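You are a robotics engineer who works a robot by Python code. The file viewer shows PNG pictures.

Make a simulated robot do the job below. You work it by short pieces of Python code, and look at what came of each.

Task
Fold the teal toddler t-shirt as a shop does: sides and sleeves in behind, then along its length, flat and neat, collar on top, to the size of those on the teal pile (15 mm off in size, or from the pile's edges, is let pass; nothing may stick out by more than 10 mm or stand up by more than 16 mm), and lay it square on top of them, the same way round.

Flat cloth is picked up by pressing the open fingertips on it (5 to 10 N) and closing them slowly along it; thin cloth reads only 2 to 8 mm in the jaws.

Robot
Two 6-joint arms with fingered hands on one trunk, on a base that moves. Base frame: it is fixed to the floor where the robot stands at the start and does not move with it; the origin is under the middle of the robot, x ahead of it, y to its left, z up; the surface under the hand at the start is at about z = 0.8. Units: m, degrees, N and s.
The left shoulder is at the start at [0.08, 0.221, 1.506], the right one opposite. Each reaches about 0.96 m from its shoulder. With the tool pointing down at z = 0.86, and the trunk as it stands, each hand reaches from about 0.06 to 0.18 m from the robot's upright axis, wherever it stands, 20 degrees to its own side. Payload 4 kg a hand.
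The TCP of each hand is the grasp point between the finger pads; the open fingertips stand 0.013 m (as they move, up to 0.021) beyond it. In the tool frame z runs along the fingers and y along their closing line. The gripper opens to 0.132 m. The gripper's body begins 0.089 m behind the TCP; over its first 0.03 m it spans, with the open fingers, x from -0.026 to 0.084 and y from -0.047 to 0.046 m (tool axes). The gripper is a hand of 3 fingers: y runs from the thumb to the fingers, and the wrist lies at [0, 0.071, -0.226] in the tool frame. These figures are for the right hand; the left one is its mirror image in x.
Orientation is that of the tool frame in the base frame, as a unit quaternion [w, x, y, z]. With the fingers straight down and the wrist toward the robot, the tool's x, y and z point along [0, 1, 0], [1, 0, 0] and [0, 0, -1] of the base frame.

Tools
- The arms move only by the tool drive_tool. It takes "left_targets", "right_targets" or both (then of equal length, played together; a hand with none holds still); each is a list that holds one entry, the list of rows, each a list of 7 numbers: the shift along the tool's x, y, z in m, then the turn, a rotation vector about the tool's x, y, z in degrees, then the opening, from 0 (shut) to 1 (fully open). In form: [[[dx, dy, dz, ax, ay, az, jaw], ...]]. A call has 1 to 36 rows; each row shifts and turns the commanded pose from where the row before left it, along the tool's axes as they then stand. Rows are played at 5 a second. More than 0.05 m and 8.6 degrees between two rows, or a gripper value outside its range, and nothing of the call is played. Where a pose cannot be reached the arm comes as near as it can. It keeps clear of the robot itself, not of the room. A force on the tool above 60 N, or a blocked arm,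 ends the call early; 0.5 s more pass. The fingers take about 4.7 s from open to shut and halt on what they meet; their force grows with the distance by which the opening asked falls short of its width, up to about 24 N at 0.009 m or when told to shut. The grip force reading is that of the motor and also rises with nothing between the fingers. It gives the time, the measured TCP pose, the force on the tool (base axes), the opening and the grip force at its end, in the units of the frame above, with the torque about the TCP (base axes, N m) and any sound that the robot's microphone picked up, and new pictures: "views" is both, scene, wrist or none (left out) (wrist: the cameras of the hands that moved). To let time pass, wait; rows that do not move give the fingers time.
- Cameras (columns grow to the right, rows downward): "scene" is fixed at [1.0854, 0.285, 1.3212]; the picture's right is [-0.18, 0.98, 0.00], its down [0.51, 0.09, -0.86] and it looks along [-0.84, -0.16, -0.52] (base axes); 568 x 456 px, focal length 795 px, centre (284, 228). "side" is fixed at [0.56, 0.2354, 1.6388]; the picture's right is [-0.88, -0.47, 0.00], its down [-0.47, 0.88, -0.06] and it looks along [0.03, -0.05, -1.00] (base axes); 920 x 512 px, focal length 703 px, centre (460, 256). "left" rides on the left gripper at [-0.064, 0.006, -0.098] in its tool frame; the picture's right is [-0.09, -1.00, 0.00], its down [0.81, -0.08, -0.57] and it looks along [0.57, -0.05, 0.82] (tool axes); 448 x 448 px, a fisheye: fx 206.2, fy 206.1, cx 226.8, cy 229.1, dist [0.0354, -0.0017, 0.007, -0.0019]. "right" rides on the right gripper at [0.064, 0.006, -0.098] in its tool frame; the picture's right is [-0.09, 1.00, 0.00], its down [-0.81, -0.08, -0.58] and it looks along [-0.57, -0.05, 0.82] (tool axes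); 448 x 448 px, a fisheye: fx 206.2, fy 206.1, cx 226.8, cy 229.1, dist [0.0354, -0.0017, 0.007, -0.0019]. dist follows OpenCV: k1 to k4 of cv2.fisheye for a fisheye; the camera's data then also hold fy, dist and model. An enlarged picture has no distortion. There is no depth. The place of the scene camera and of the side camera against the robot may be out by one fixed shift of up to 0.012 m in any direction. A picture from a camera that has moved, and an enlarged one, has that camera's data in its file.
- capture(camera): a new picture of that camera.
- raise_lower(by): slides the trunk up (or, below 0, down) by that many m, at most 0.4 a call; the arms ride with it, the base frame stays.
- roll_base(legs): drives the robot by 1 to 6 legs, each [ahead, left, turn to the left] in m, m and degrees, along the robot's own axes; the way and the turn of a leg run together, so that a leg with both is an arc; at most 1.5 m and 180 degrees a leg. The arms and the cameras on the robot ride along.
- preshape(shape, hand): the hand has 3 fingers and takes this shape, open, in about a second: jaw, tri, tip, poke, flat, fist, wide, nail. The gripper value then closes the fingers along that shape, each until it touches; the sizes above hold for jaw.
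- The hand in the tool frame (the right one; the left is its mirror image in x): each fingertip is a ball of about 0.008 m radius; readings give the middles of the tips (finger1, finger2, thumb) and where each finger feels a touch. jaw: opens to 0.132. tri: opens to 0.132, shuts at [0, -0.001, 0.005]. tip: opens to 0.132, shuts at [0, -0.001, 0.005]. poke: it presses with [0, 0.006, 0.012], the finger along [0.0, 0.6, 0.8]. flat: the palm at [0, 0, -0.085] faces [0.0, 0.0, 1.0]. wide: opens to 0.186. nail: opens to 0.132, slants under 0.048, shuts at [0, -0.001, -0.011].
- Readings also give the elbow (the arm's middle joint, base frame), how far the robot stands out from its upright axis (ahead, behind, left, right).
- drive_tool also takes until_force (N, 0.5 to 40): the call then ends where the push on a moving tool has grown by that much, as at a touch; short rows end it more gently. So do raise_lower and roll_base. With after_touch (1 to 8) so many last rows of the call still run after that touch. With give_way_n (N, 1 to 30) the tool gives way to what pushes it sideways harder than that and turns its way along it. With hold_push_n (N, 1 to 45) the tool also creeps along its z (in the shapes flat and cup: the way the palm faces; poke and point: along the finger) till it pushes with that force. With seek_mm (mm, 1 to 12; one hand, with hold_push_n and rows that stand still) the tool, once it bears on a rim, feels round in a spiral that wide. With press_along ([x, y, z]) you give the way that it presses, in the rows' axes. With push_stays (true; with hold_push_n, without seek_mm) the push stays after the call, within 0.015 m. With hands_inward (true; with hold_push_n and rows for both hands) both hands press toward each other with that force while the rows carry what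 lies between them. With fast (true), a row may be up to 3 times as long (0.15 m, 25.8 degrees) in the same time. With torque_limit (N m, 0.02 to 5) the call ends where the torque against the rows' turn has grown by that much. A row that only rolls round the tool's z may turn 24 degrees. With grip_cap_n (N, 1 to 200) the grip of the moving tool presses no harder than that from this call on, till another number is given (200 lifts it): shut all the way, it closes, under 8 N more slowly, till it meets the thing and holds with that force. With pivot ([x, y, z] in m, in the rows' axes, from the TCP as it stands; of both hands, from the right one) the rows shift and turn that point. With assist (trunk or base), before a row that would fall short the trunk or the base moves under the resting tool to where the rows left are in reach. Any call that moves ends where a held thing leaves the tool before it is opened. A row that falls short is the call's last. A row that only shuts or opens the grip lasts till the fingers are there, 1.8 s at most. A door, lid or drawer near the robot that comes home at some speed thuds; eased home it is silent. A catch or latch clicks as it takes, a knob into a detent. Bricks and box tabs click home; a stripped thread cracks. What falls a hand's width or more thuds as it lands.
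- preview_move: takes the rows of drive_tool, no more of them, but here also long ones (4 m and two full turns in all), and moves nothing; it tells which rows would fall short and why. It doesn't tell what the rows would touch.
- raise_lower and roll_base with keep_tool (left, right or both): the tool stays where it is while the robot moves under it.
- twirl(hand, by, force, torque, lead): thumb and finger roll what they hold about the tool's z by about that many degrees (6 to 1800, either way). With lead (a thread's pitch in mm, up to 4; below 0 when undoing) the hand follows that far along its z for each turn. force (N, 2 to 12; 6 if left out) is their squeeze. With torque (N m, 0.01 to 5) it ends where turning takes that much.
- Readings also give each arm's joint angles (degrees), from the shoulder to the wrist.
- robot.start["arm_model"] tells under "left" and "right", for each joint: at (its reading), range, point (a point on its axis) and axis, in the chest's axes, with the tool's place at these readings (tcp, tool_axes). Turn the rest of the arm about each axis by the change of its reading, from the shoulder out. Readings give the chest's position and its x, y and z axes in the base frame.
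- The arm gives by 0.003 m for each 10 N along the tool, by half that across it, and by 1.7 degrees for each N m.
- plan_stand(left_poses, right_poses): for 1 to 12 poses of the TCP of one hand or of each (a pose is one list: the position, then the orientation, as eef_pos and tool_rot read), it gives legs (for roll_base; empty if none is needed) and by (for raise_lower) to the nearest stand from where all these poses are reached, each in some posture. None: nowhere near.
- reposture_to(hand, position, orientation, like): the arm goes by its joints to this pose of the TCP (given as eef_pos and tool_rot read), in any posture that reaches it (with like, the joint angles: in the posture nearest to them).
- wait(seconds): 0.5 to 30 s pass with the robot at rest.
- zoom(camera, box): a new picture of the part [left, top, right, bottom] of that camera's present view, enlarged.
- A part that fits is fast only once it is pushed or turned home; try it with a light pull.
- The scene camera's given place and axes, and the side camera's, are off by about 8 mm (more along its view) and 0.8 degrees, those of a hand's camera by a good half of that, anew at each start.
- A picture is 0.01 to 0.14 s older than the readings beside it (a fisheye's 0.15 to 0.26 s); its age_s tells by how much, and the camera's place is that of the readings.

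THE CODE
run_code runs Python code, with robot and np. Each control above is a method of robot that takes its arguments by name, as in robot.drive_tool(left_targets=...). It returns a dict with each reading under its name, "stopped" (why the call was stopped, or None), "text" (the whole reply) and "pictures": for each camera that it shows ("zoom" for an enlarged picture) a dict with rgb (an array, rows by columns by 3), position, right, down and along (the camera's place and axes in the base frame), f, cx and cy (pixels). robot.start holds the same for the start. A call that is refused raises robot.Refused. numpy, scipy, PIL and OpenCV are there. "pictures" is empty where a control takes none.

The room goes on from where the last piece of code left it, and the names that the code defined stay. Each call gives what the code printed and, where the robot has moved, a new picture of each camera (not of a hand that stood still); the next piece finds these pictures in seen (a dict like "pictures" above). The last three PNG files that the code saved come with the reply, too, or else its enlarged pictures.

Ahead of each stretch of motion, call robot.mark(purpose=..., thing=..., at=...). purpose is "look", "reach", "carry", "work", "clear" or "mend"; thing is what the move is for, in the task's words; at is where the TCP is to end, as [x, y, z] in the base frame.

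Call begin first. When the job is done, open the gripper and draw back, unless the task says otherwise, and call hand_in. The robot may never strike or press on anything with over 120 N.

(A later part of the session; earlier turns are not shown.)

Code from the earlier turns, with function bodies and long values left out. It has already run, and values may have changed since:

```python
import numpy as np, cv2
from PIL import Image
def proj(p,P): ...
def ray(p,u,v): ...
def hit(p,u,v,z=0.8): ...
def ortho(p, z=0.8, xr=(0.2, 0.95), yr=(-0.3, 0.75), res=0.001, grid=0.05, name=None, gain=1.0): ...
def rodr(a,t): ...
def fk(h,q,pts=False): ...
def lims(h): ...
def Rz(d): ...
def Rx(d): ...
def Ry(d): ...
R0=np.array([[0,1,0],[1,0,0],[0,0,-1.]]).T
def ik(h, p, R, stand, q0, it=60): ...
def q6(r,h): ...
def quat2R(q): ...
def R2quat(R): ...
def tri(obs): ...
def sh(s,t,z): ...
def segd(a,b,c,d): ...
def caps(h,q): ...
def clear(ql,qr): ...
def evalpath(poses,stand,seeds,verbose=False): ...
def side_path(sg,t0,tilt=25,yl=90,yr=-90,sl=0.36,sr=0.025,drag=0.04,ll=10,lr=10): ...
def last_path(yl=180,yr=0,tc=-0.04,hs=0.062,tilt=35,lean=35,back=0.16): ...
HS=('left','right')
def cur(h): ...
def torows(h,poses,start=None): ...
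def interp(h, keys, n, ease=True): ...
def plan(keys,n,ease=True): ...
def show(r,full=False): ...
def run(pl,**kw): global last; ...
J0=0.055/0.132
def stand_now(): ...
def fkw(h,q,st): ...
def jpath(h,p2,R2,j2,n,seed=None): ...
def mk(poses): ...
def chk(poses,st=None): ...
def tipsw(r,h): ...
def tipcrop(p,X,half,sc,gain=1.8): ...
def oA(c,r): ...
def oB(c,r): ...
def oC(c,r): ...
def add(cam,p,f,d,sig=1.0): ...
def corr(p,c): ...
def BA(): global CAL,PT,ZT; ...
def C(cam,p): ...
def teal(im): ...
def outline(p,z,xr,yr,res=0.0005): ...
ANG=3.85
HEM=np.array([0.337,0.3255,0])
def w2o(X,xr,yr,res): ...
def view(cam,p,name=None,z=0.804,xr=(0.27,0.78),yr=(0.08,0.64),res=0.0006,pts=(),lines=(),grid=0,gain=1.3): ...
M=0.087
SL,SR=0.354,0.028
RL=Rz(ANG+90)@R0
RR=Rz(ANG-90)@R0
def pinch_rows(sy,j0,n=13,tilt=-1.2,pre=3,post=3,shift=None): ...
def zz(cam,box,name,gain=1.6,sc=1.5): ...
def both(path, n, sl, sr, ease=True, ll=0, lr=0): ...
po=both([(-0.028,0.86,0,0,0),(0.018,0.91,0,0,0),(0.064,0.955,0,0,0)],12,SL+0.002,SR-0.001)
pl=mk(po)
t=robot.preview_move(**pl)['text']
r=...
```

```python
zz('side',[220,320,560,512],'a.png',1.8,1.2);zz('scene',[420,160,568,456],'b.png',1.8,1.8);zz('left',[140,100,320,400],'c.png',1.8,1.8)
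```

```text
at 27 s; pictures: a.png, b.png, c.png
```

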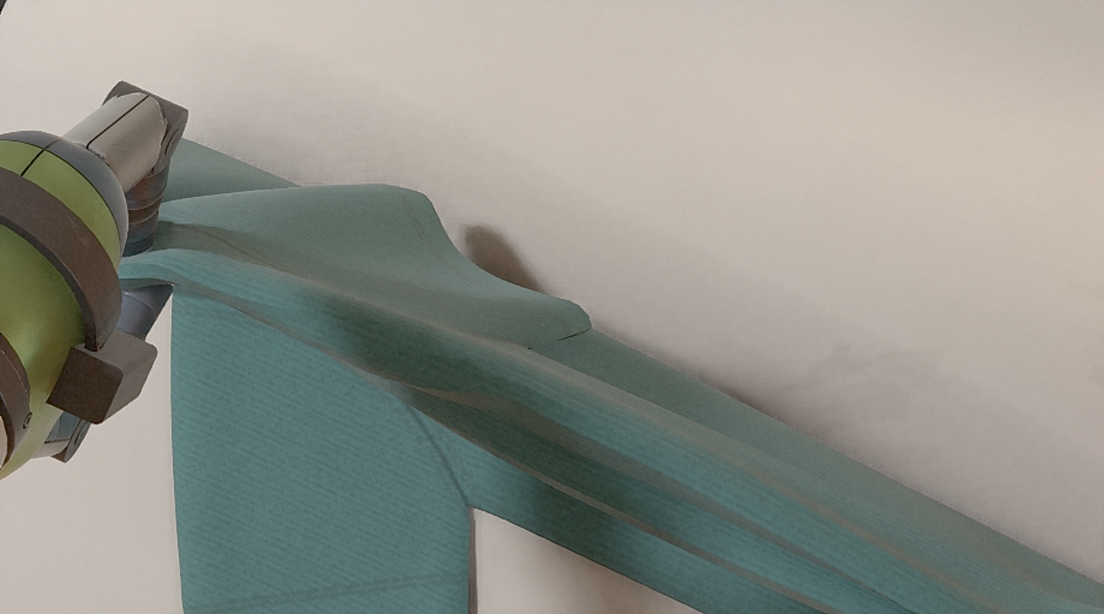

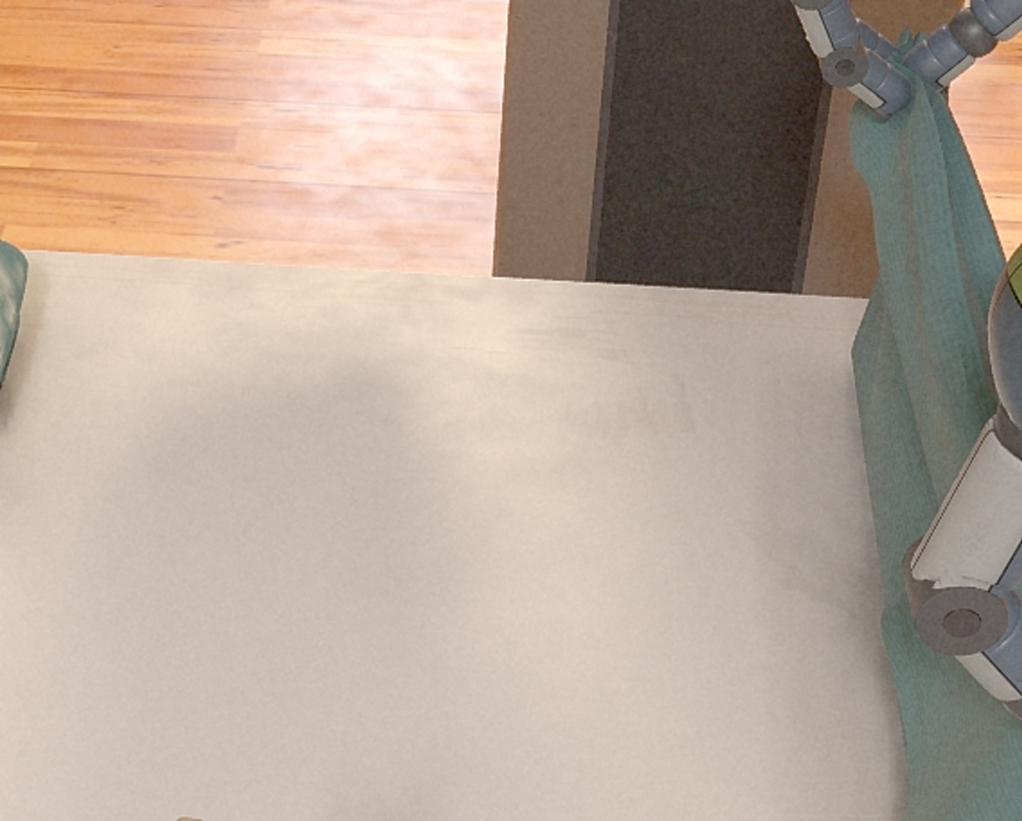

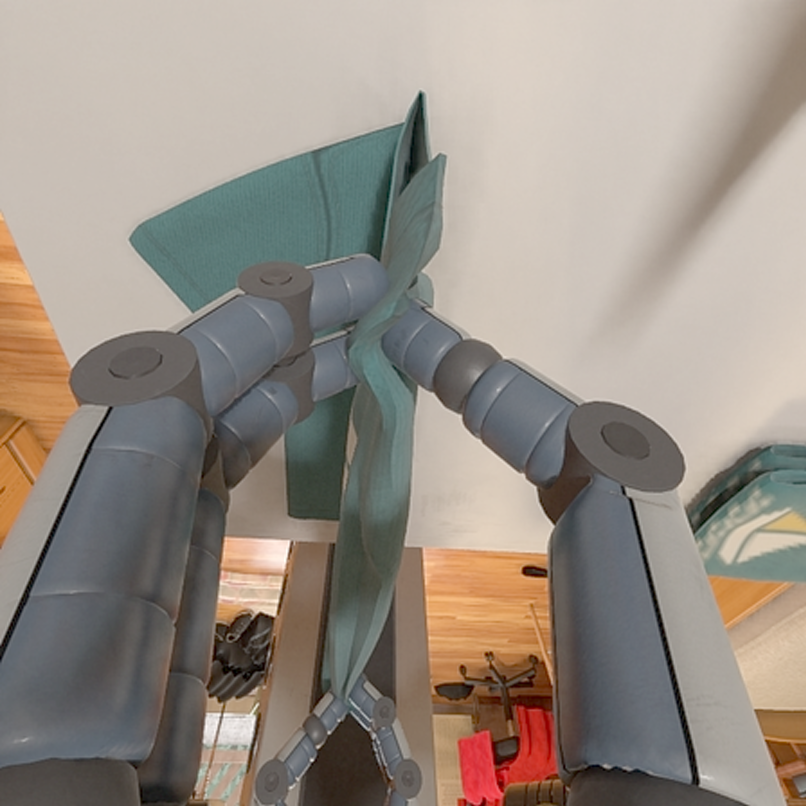

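```python
po=both([(0.02,0.916,4,0,0),(-0.025,0.873,10,0,0.3),(-0.066,0.840,17,0,0.7),(-0.103,0.823,22,0,1)],18,SL+0.003,SR-0.001,ll=3,lr=2)
pl=mk(po); t=robot.preview_move(**pl)['text']; print(t)
if 'every row' in t:
    r=run(pl,views='both'); show(r)
```

```text
left max step 0.017 m 2.0 deg min z 0.823
right max step 0.017 m 2.0 deg min z 0.823
every row is in reach
left fingertips at the last pose, as now bent (base frame): [[0.711, 0.255, 0.824], [0.687, 0.253, 0.823], [0.7, 0.24, 0.821]]
right fingertips at the last pose, as now bent (base frame): [[0.384, 0.218, 0.819], [0.36, 0.215, 0.817], [0.371, 0.229, 0.826]]
t 31.5 stopped None
left [0.6995, 0.2451, 0.8232] F [-0.7, 0.3, 0.3] w 0.009 g 23.8 q [-20.0, 47.1, 0.0, 33.9, 14.6, -68.9, 118.7] tips [[-0.0121, 0.0079, 0.0038], [0.0124, 0.0078, 0.0037], [0.0005, -0.0062, 0.0003]]
right [0.3713, 0.2233, 0.8236] F [1.1, 0.8, 0.9] w 0.0098 g 23.5 q [-4.0, -10.6, 0.0, 107.8, 62.4, -100.8, 90.2] tips [[0.0122, 0.0086, 0.0027], [-0.012, 0.008, 0.0033], [-0.0001, -0.0063, 0.0001]]
base [0.0235, 0.338, -9.7] chest [0.0234, 0.336, 1.3783]
at 32 s; pictures: scene, right, left, side
```

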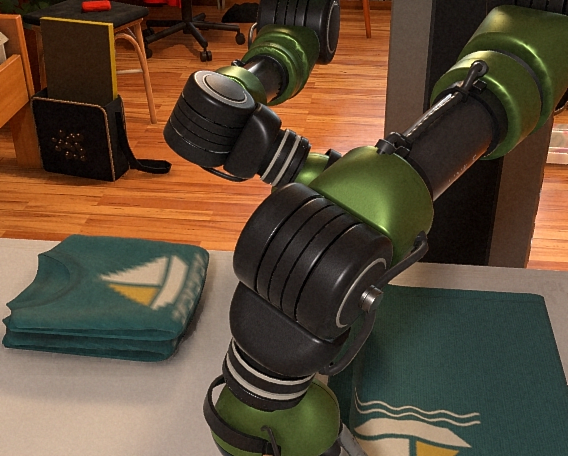

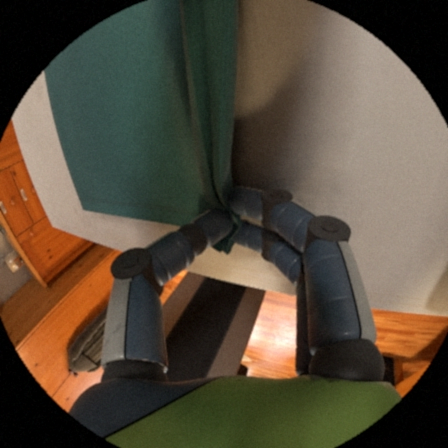

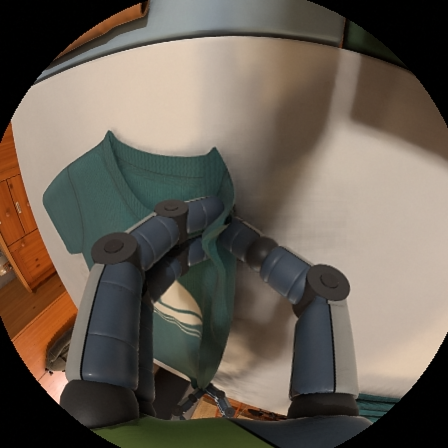

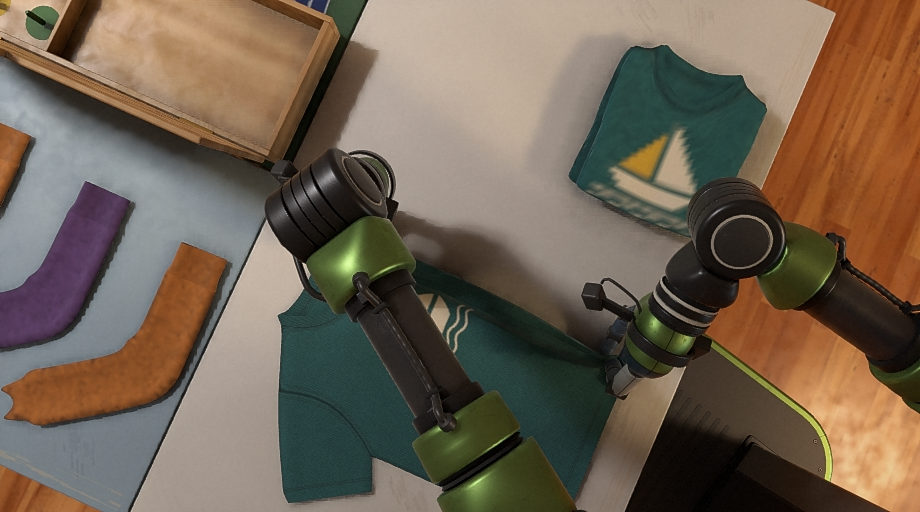

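```python
zz('side',[380,230,660,420],'a.png',1.8,1.2);zz('right',[130,60,310,280],'b.png',2,1.8);zz('left',[140,120,320,420],'c.png',1.8,1.8)
```

```text
at 32 s; pictures: a.png, b.png, c.png
```

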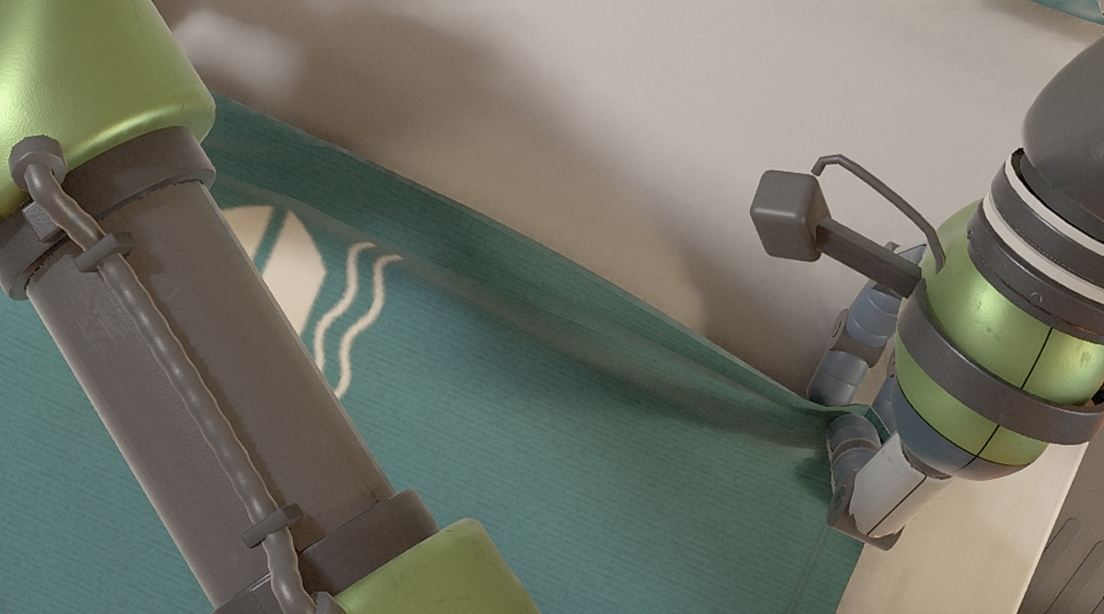

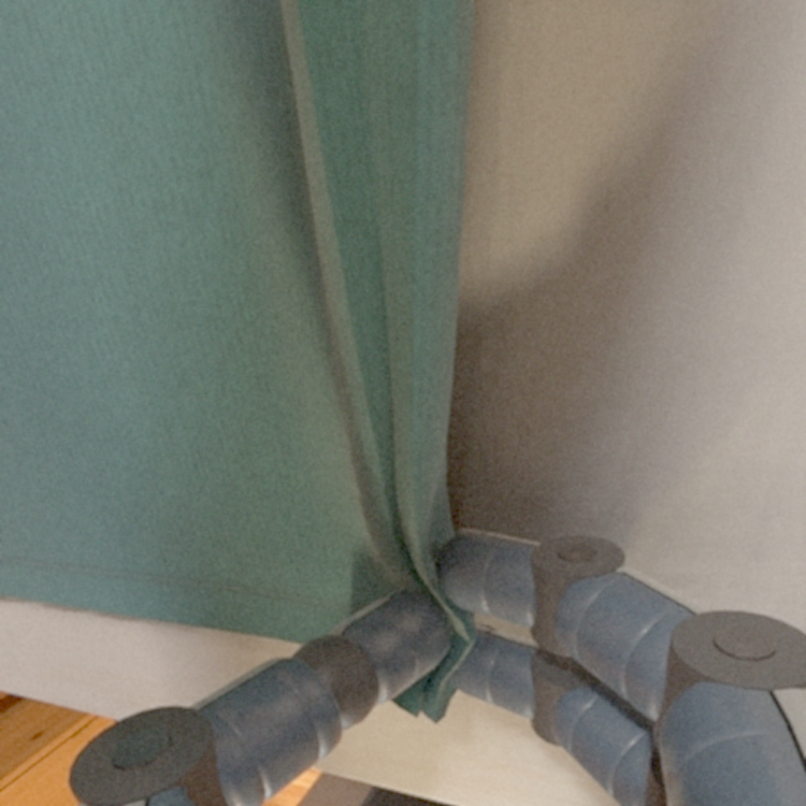

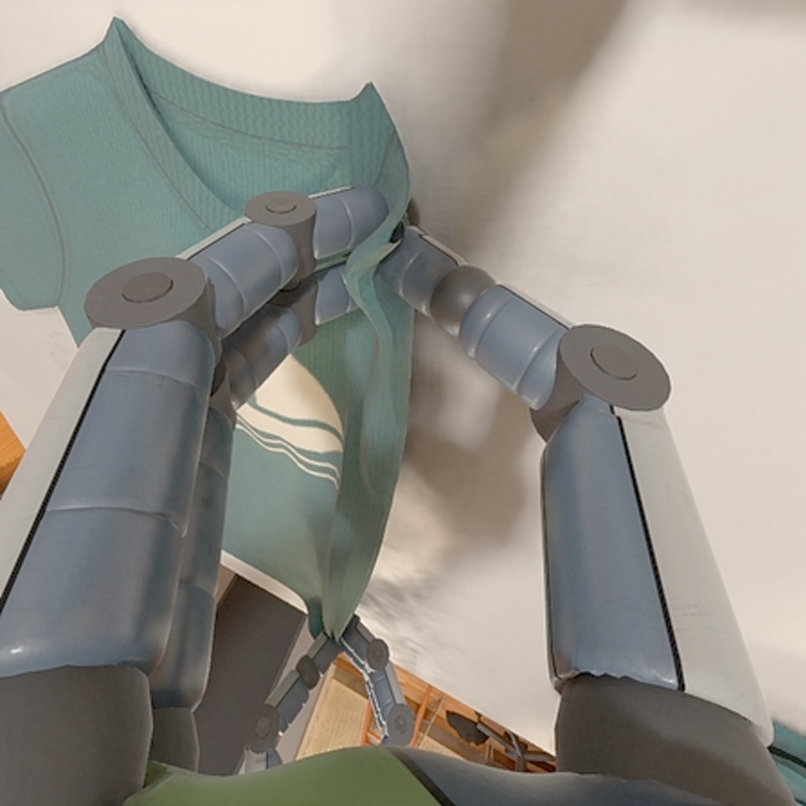

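```python
robot.mark(purpose='clear',thing='teal toddler t-shirt, right side fold',at=[float(v) for v in sh(SL,-0.11,0.90)])
po=both([(-0.112,0.8245,20,0.15,1),(-0.123,0.826,16,0.31,1),(-0.136,0.832,10,0.40,1),(-0.135,0.862,4,J0,1),(-0.11,0.905,0,J0,1)],15,SL+0.003,SR-0.001,ease=False,ll=3,lr=2)
pl=mk(po); t=robot.preview_move(**pl)['text']; print(t)
if 'every row' in t:
    r=run(pl,views='both'); show(r)
```

```text
left max step 0.020 m 2.0 deg min z 0.824
right max step 0.020 m 2.0 deg min z 0.824
every row is in reach
left fingertips at the last pose, as now bent (base frame): [[0.712, 0.249, 0.902], [0.688, 0.247, 0.9], [0.701, 0.234, 0.905]]
right fingertips at the last pose, as now bent (base frame): [[0.384, 0.211, 0.903], [0.36, 0.209, 0.902], [0.371, 0.224, 0.905]]
t 35.3 stopped None
left [0.7008, 0.2409, 0.9051] F [0.1, 0.4, 0.3] w 0.0543 g 0.1 q [-13.2, 35.9, 0.0, 66.4, 33.9, -81.0, 117.1] tips [[-0.0128, 0.0346, 0.0054], [0.0115, 0.035, 0.0044], [0.0, -0.0365, 0.0041]]
right [0.3714, 0.2184, 0.9052] F [-0.2, 0.1, -0.3] w 0.0543 g 0.0 q [-17.5, -7.7, 0.0, 126.2, 42.1, -107.4, 110.3] tips [[0.0113, 0.0348, 0.0046], [-0.0121, 0.0349, 0.0053], [-0.0005, -0.0361, 0.0042]]
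base [0.0235, 0.338, -9.7] chest [0.0234, 0.3365, 1.3783]
at 35 s; pictures: scene, right, left, side
```

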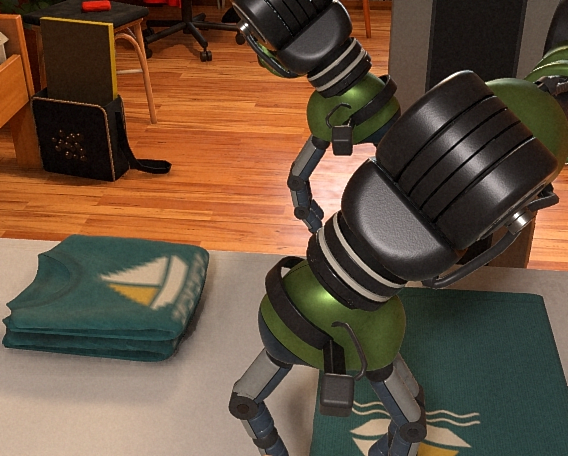

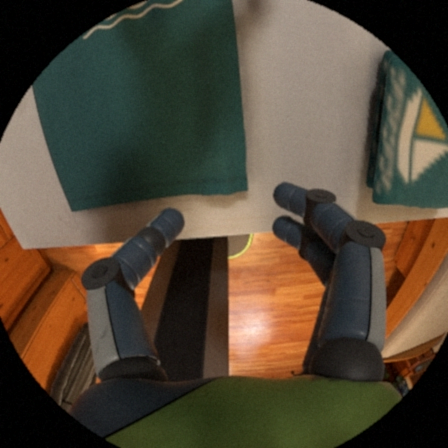

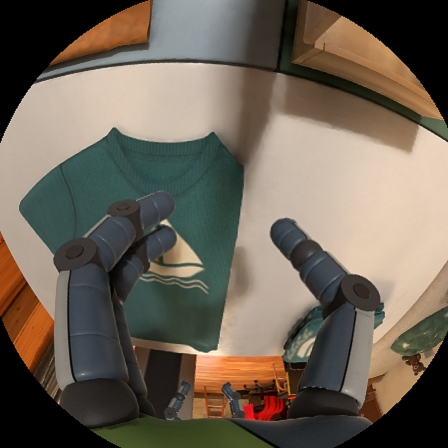

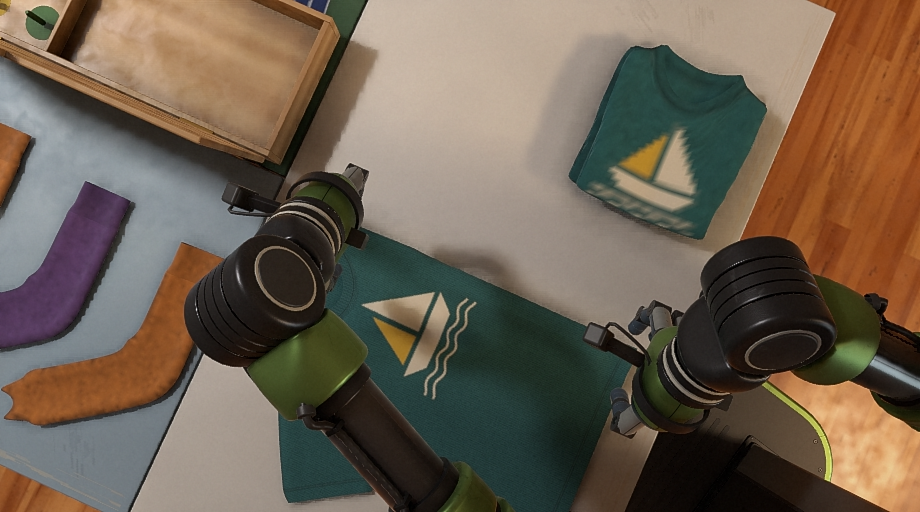

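```python
V2=dict(seen); V2['sz']=robot.zoom(camera='side',box=[260,200,680,512])['pictures']['zoom']
kw=dict(xr=(0.29,0.78),yr=(0.16,0.60),res=0.0005,grid=0.02,gain=1.7,z=0.806)
view('side',V2['sz'],'a.png',**kw);view('left',V2['left'],'b.png',**kw);view('right',V2['right'],'c.png',**kw)
```

```text
at 35 s; pictures: a.png, b.png, c.png
```

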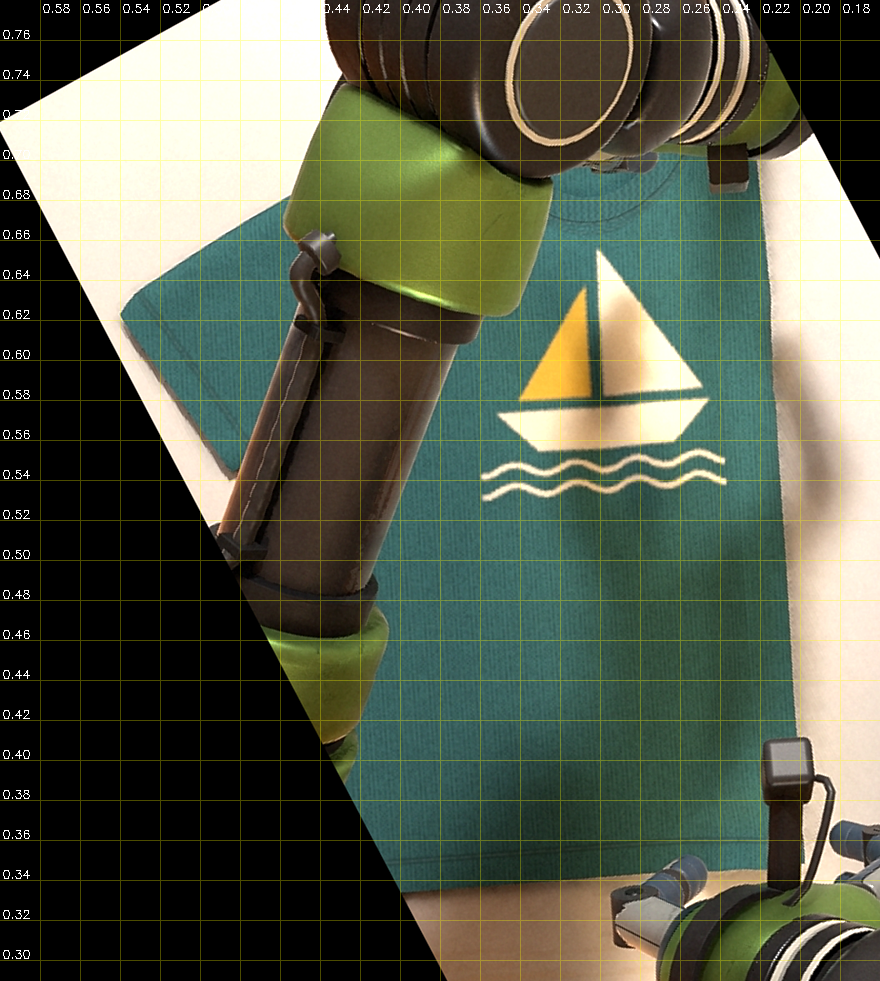

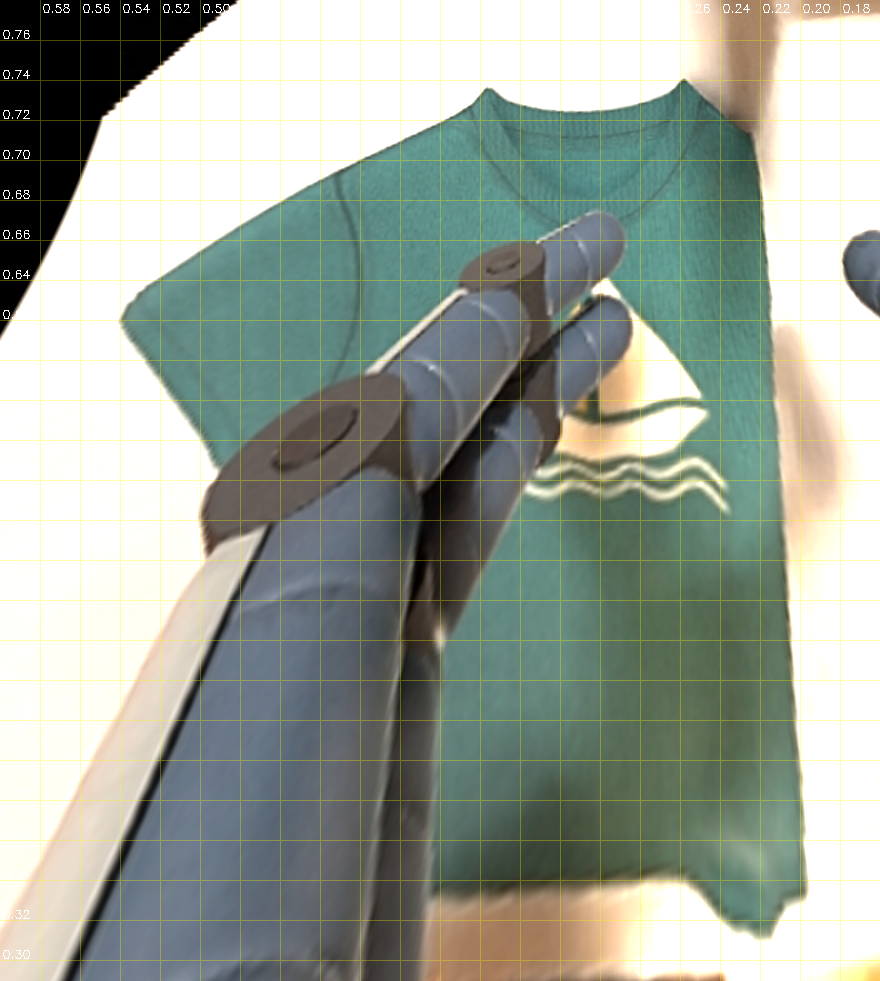

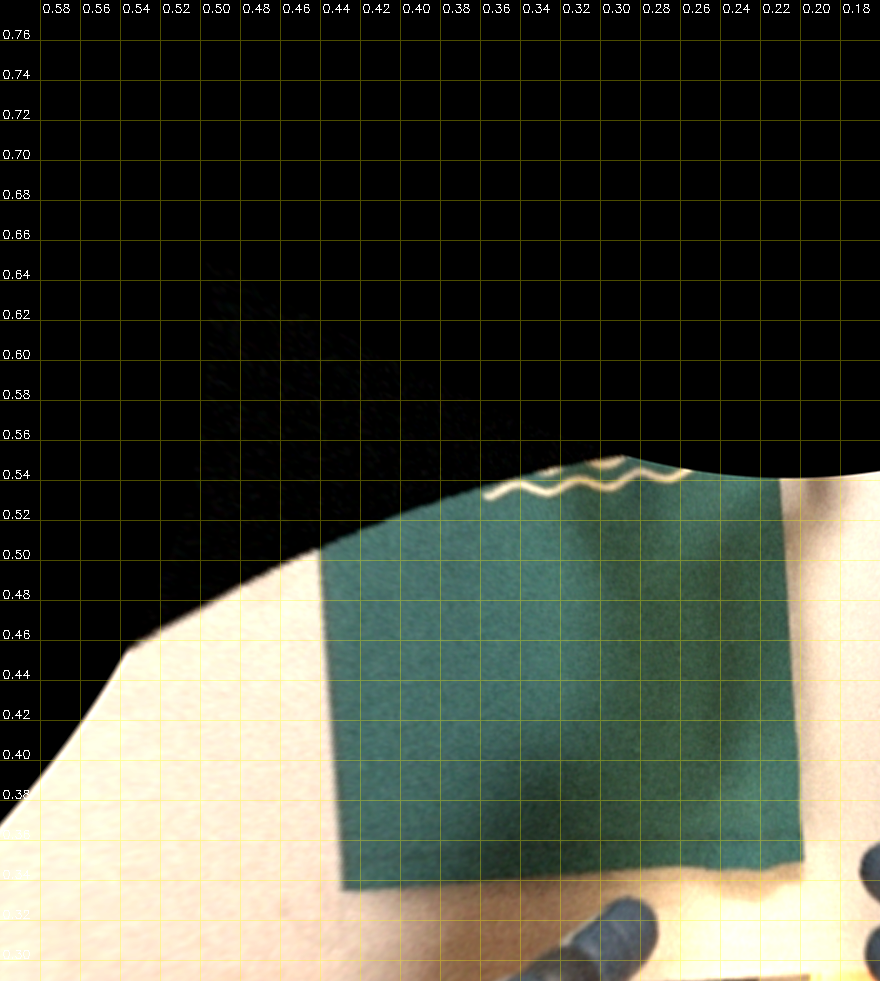

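```python
def campose(h,p,R):
    ref=V2[h]; p0,R0_=cur(h); q=dict(ref); q['position']=p+R@(R0_.T@(ref['position']-p0))
    for k in('right','down','along'): q[k]=R@(R0_.T@ref[k])
    return C(h,q)
print('hemL before',hit(campose('right',np.array([0.3706,0.2399,0.8151]),RR),21,253,0.803))
print('hemL pinched',hit(campose('right',np.array([0.3693,0.2646,0.8123]),quat2R([0.01,0.999,0.031,0.002])),38,258,0.803))
print('hemL lifted',hit(campose('right',np.array([0.3597,0.3925,0.9521]),RR),174,178,0.803))
print('sLt lifted',hit(campose('left',np.array([0.6878,0.4154,0.9514]),RL),111,191,0.803),PT['sLt'])
zz('side',[560,300,660,420],'a.png',2,1.0);zz('left',[150,290,250,370],'b.png',2,1.6);zz('right',[170,130,270,220],'c.png',2.2,1.6)
```

```text
hemL before [0.33018207 0.47144806 0.803     ]
hemL pinched [0.3308302  0.45521251 0.803     ]
hemL lifted [0.33300729 0.46358126 0.803     ]
sLt lifted [0.62291587 0.56601888 0.803     ] [0.61670987 0.58439051 0.80380026]
at 35 s; pictures: a.png, b.png, c.png
```

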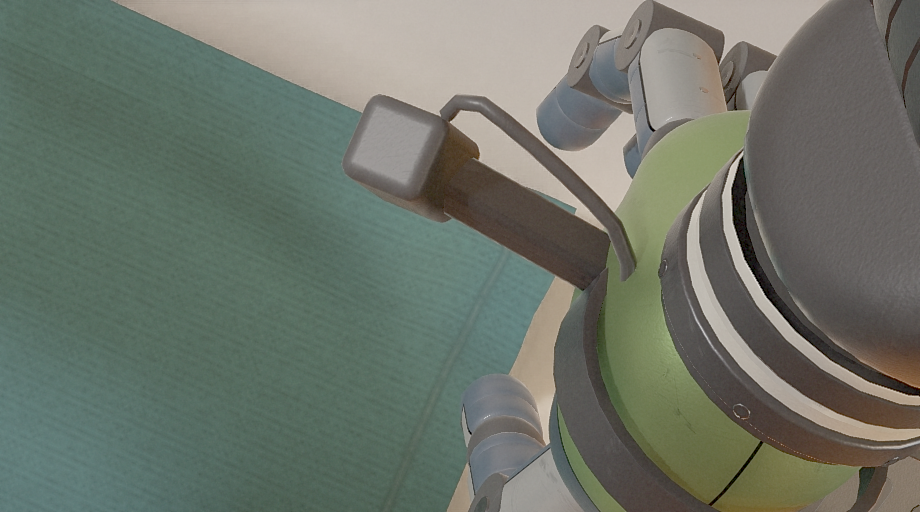

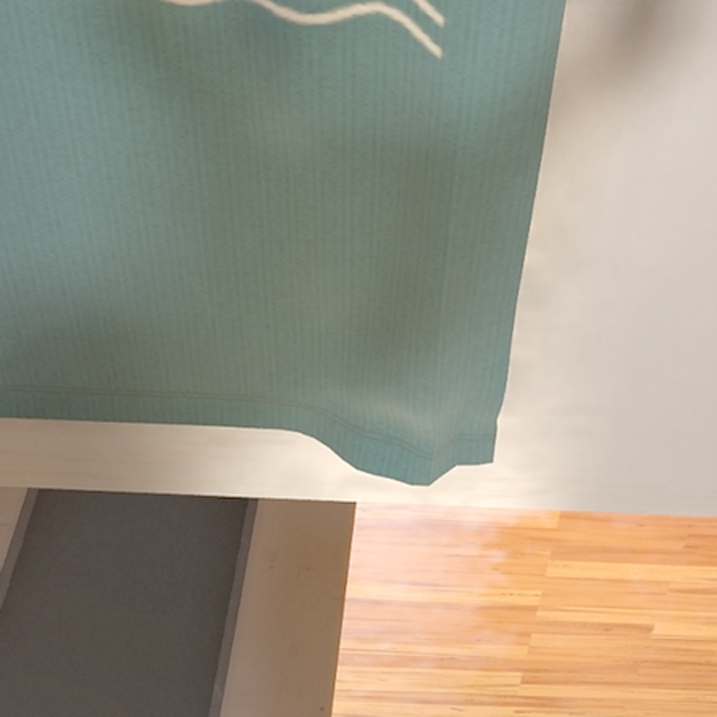

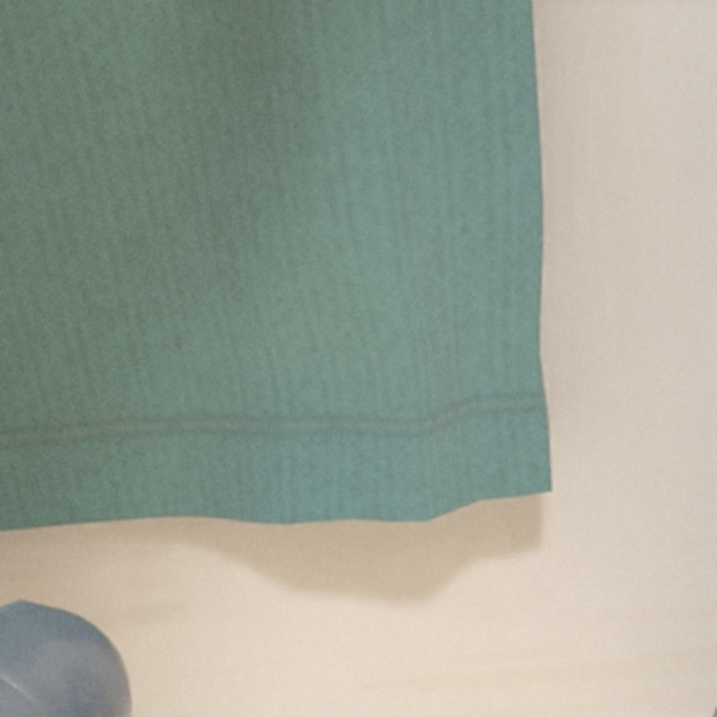

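```python
ANG=3.75; HEM=np.array([0.3405,0.2825,0])
M2=0.0855; SL,SR=0.346,0.028
TT=Rx(-1.2)
RL=Rz(ANG+90)@R0@TT; RR=Rz(ANG-90)@R0@TT
po={'left':interp('left',[(sh(SL,0.025,0.895),RL,J0),(sh(SL,M2-0.004,0.86),RL,J0),(sh(SL,M2,0.824),RL,J0)],11),
    'right':interp('right',[(sh(SR,0.025,0.895),RR,J0),(sh(SR,M2-0.004,0.86),RR,J0),(sh(SR,M2,0.824),RR,J0)],11)}
pl=mk(po); t=robot.preview_move(**pl)['text']; print(t)
if 'every row' in t:
    robot.mark(purpose='reach',thing='teal toddler t-shirt, left side fold line',at=[float(v) for v in sh(SL,M2,0.815)])
    r=run(pl,views='both'); show(r)
    kw=dict(xr=(0.29,0.78),yr=(0.16,0.60),res=0.0005,gain=1.5,z=0.804,lines=[[sh(0,M2,0),sh(0.4,M2,0)],[sh(0,0,0),sh(0.4,0,0)],[sh(0,-0.086,0),sh(0.4,-0.086,0)],[sh(0,-0.086,0),sh(0,0.151,0),sh(0.233,0.152,0)]],pts=[sh(0.4016,0.05,0),sh(0.4016,-0.051,0),sh(0.2965,0.2395,0)]+tipsw(r,'left')+tipsw(r,'right'))
    view('left',r['pictures']['left'],'a.png',**kw);view('right',r['pictures']['right'],'b.png',**kw)
```

```text
left max step 0.026 m 0.9 deg min z 0.824
right max step 0.026 m 0.8 deg min z 0.824
every row is in reach
left fingertips at the last pose, as now bent (base frame): [[0.69, 0.425, 0.82], [0.667, 0.424, 0.819], [0.683, 0.354, 0.819]]
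right fingertips at the last pose, as now bent (base frame): [[0.377, 0.335, 0.82], [0.353, 0.333, 0.82], [0.36, 0.405, 0.819]]
t 38.8 stopped None
left [0.6811, 0.3899, 0.8235] F [0.1, 0.8, 0.8] w 0.0543 g 0.1 q [0.6, 26.4, 0.0, 68.8, 37.7, -85.9, 103.1] tips [[-0.0128, 0.0346, 0.0054], [0.0115, 0.035, 0.0044], [0.0, -0.0365, 0.0041]]
right [0.3628, 0.3687, 0.8242] F [-0.1, 0.2, 0.3] w 0.0543 g 0.1 q [-42.8, -2.6, 0.0, 107.3, 33.1, -84.3, 121.9] tips [[0.0113, 0.0348, 0.0046], [-0.0121, 0.0349, 0.0053], [-0.0005, -0.0361, 0.0042]]
base [0.0235, 0.338, -9.7] chest [0.0233, 0.3374, 1.3783]
at 39 s; pictures: scene, right, left, side, a.png, b.png
```

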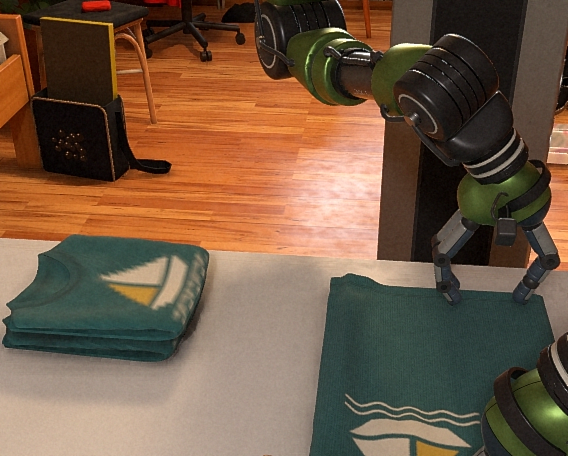

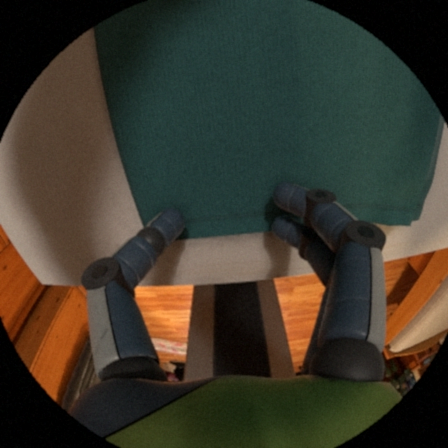

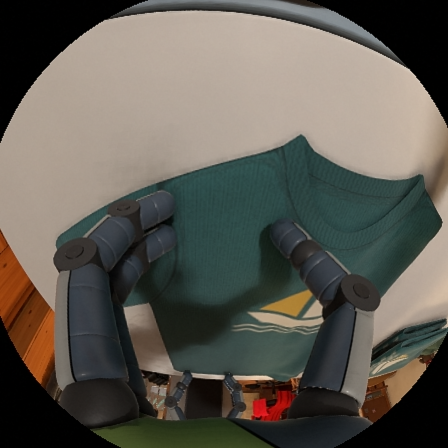

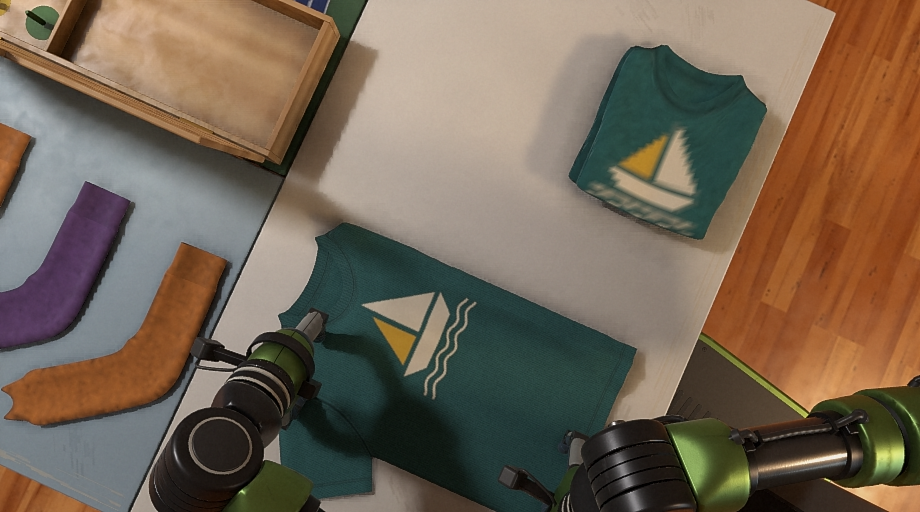

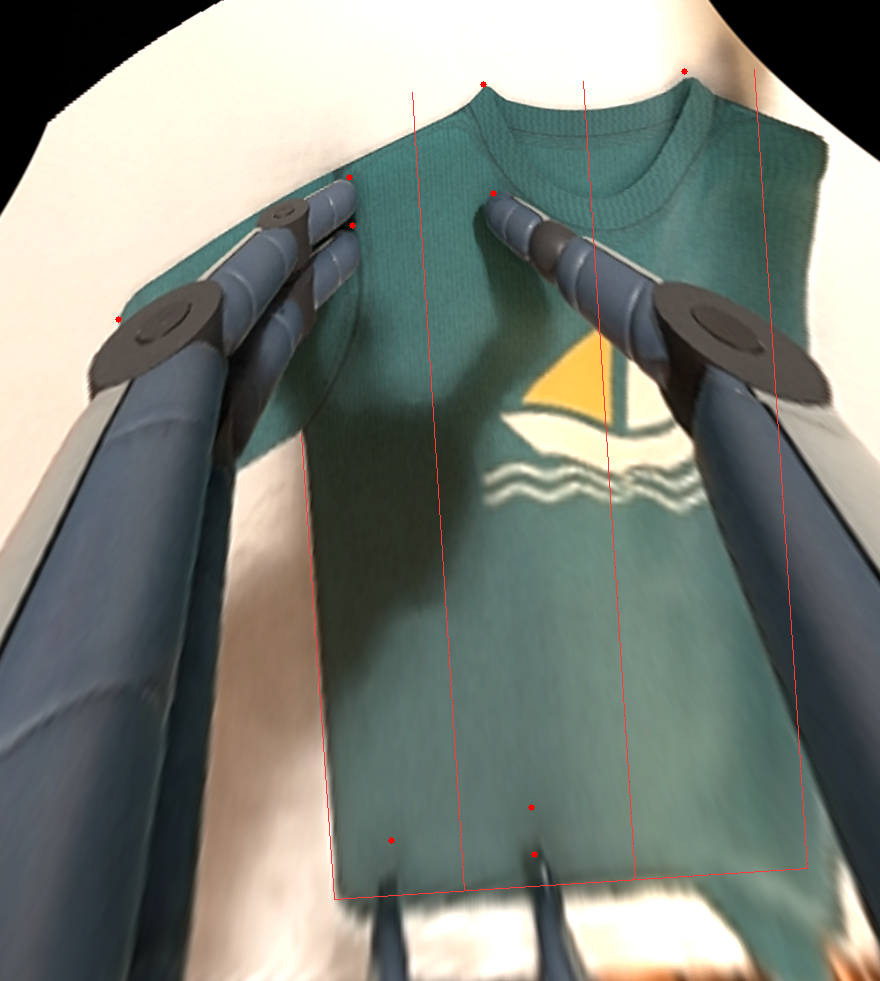

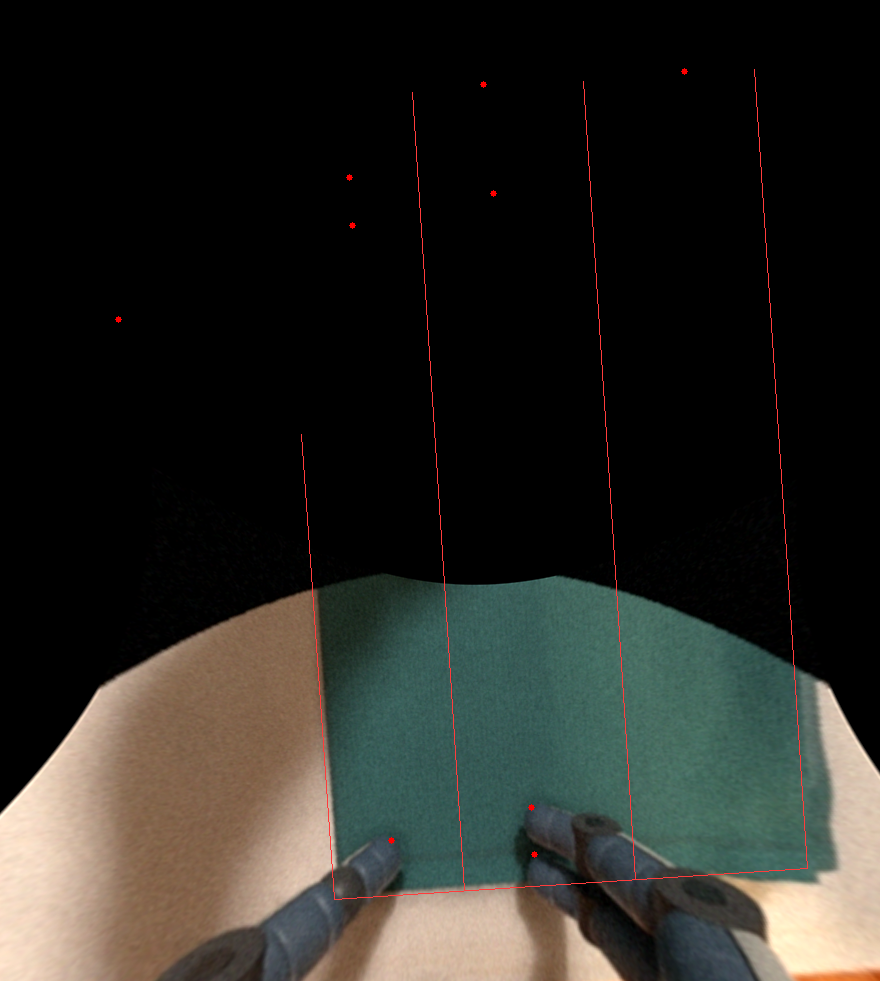

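```python
V3=dict(r['pictures'])
V3['cz']=zz('scene',[290,255,500,456],'a.png',2,1.8);V3['sz']=zz('side',[270,200,660,440],'b.png',2,1.2);zz('left',[300,130,448,330],'c.png',2,1.8)
```

```text
at 39 s; pictures: a.png, b.png, c.png
```

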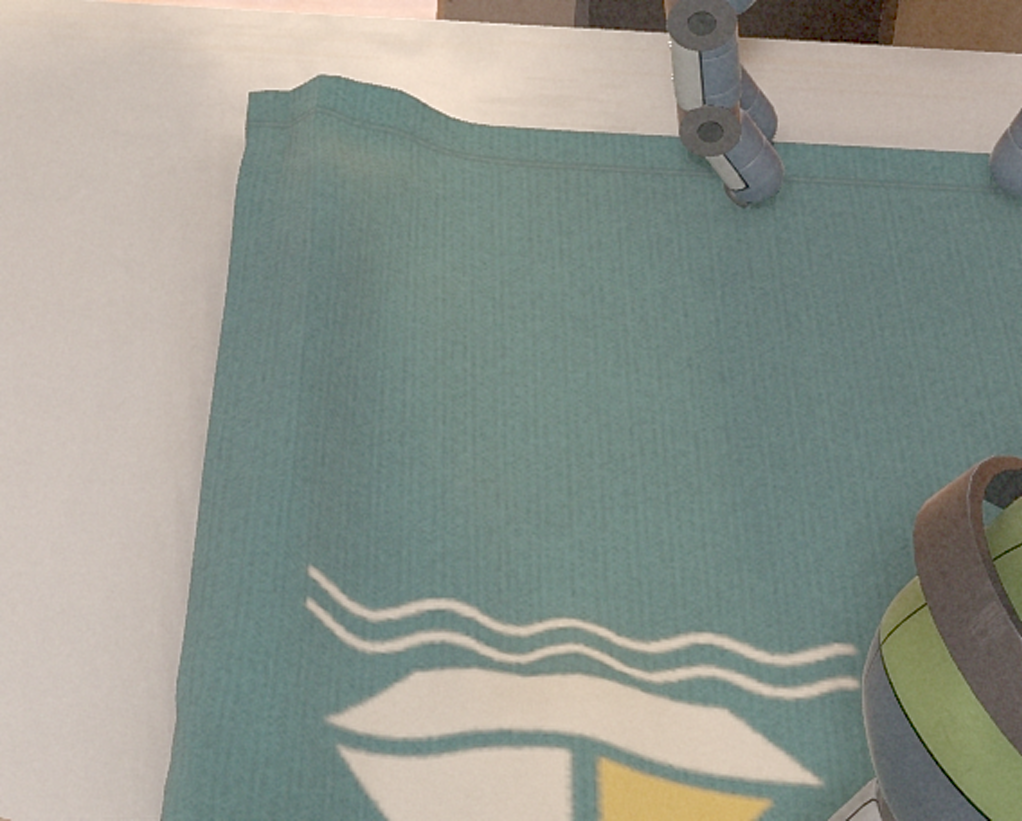

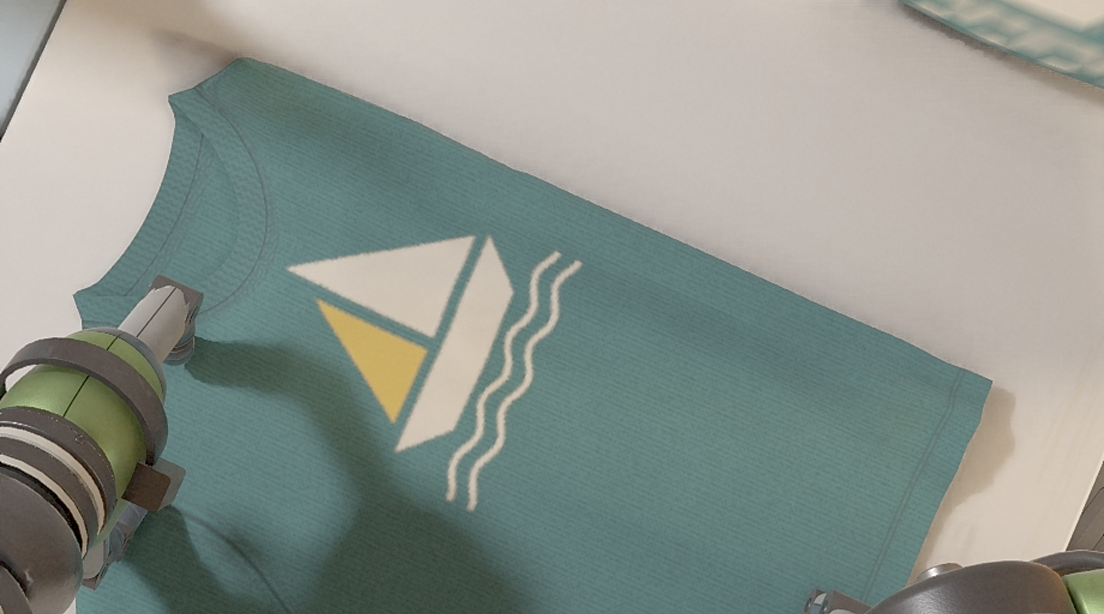

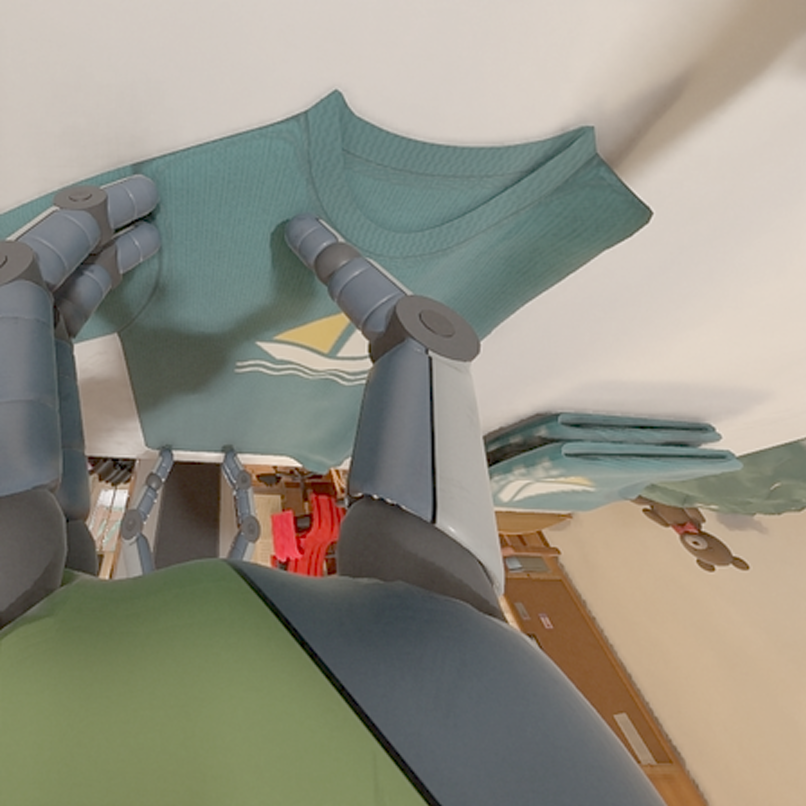

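```python
def pinch2(sy,j0,shift,n=13,pre=8,post=3):
    rows=[[0,0,0,0,0,0,j0] for i in range(pre)]
    for i in range(n): rows.append([0,0,0,0,0,0,j0*(1-(i+1)/n)])
    rows+=[[0,0,0,0,0,0,0] for i in range(post)]
    for i in range(pre-1,pre+n-1): rows[i][1]=sy*shift/n
    return rows
robot.mark(purpose='work',thing='teal toddler t-shirt, pinch up the left side fold line',at=[float(v) for v in sh(SL,M2-0.033,0.813)])
r=run({'left_targets':[pinch2(-1,J0,0.033)],'right_targets':[pinch2(1,J0,0.033)]},hold_push_n=8,views='both'); show(r)
for h in HS: print(h,((cur(h)[0]-HEM)@Rz(ANG)).round(4))
```

```text
t 43.7 stopped None
left [0.6831, 0.3577, 0.813] F [-0.6, 2.7, 8.7] w 0.0134 g 23.6 q [-2.7, 28.1, 0.0, 64.1, 37.3, -81.6, 103.9] tips [[-0.0117, 0.0103, 0.003], [0.0125, 0.0119, 0.0026], [0.0001, -0.0083, -0.0001]]
right [0.3649, 0.3373, 0.8124] F [0.4, 2.8, 7.4] w 0.0112 g 24.3 q [-38.1, -4.9, 0.0, 107.7, 34.8, -85.2, 116.9] tips [[0.0121, 0.0079, 0.0013], [-0.0119, 0.0088, 0.0023], [-0.0001, -0.0064, -0.0008]]
base [0.0235, 0.338, -9.7] chest [0.0215, 0.3378, 1.3784]
left [0.3468 0.0526 0.813 ]
right [0.0279 0.0531 0.8124]
at 44 s; pictures: scene, right, left, side
```

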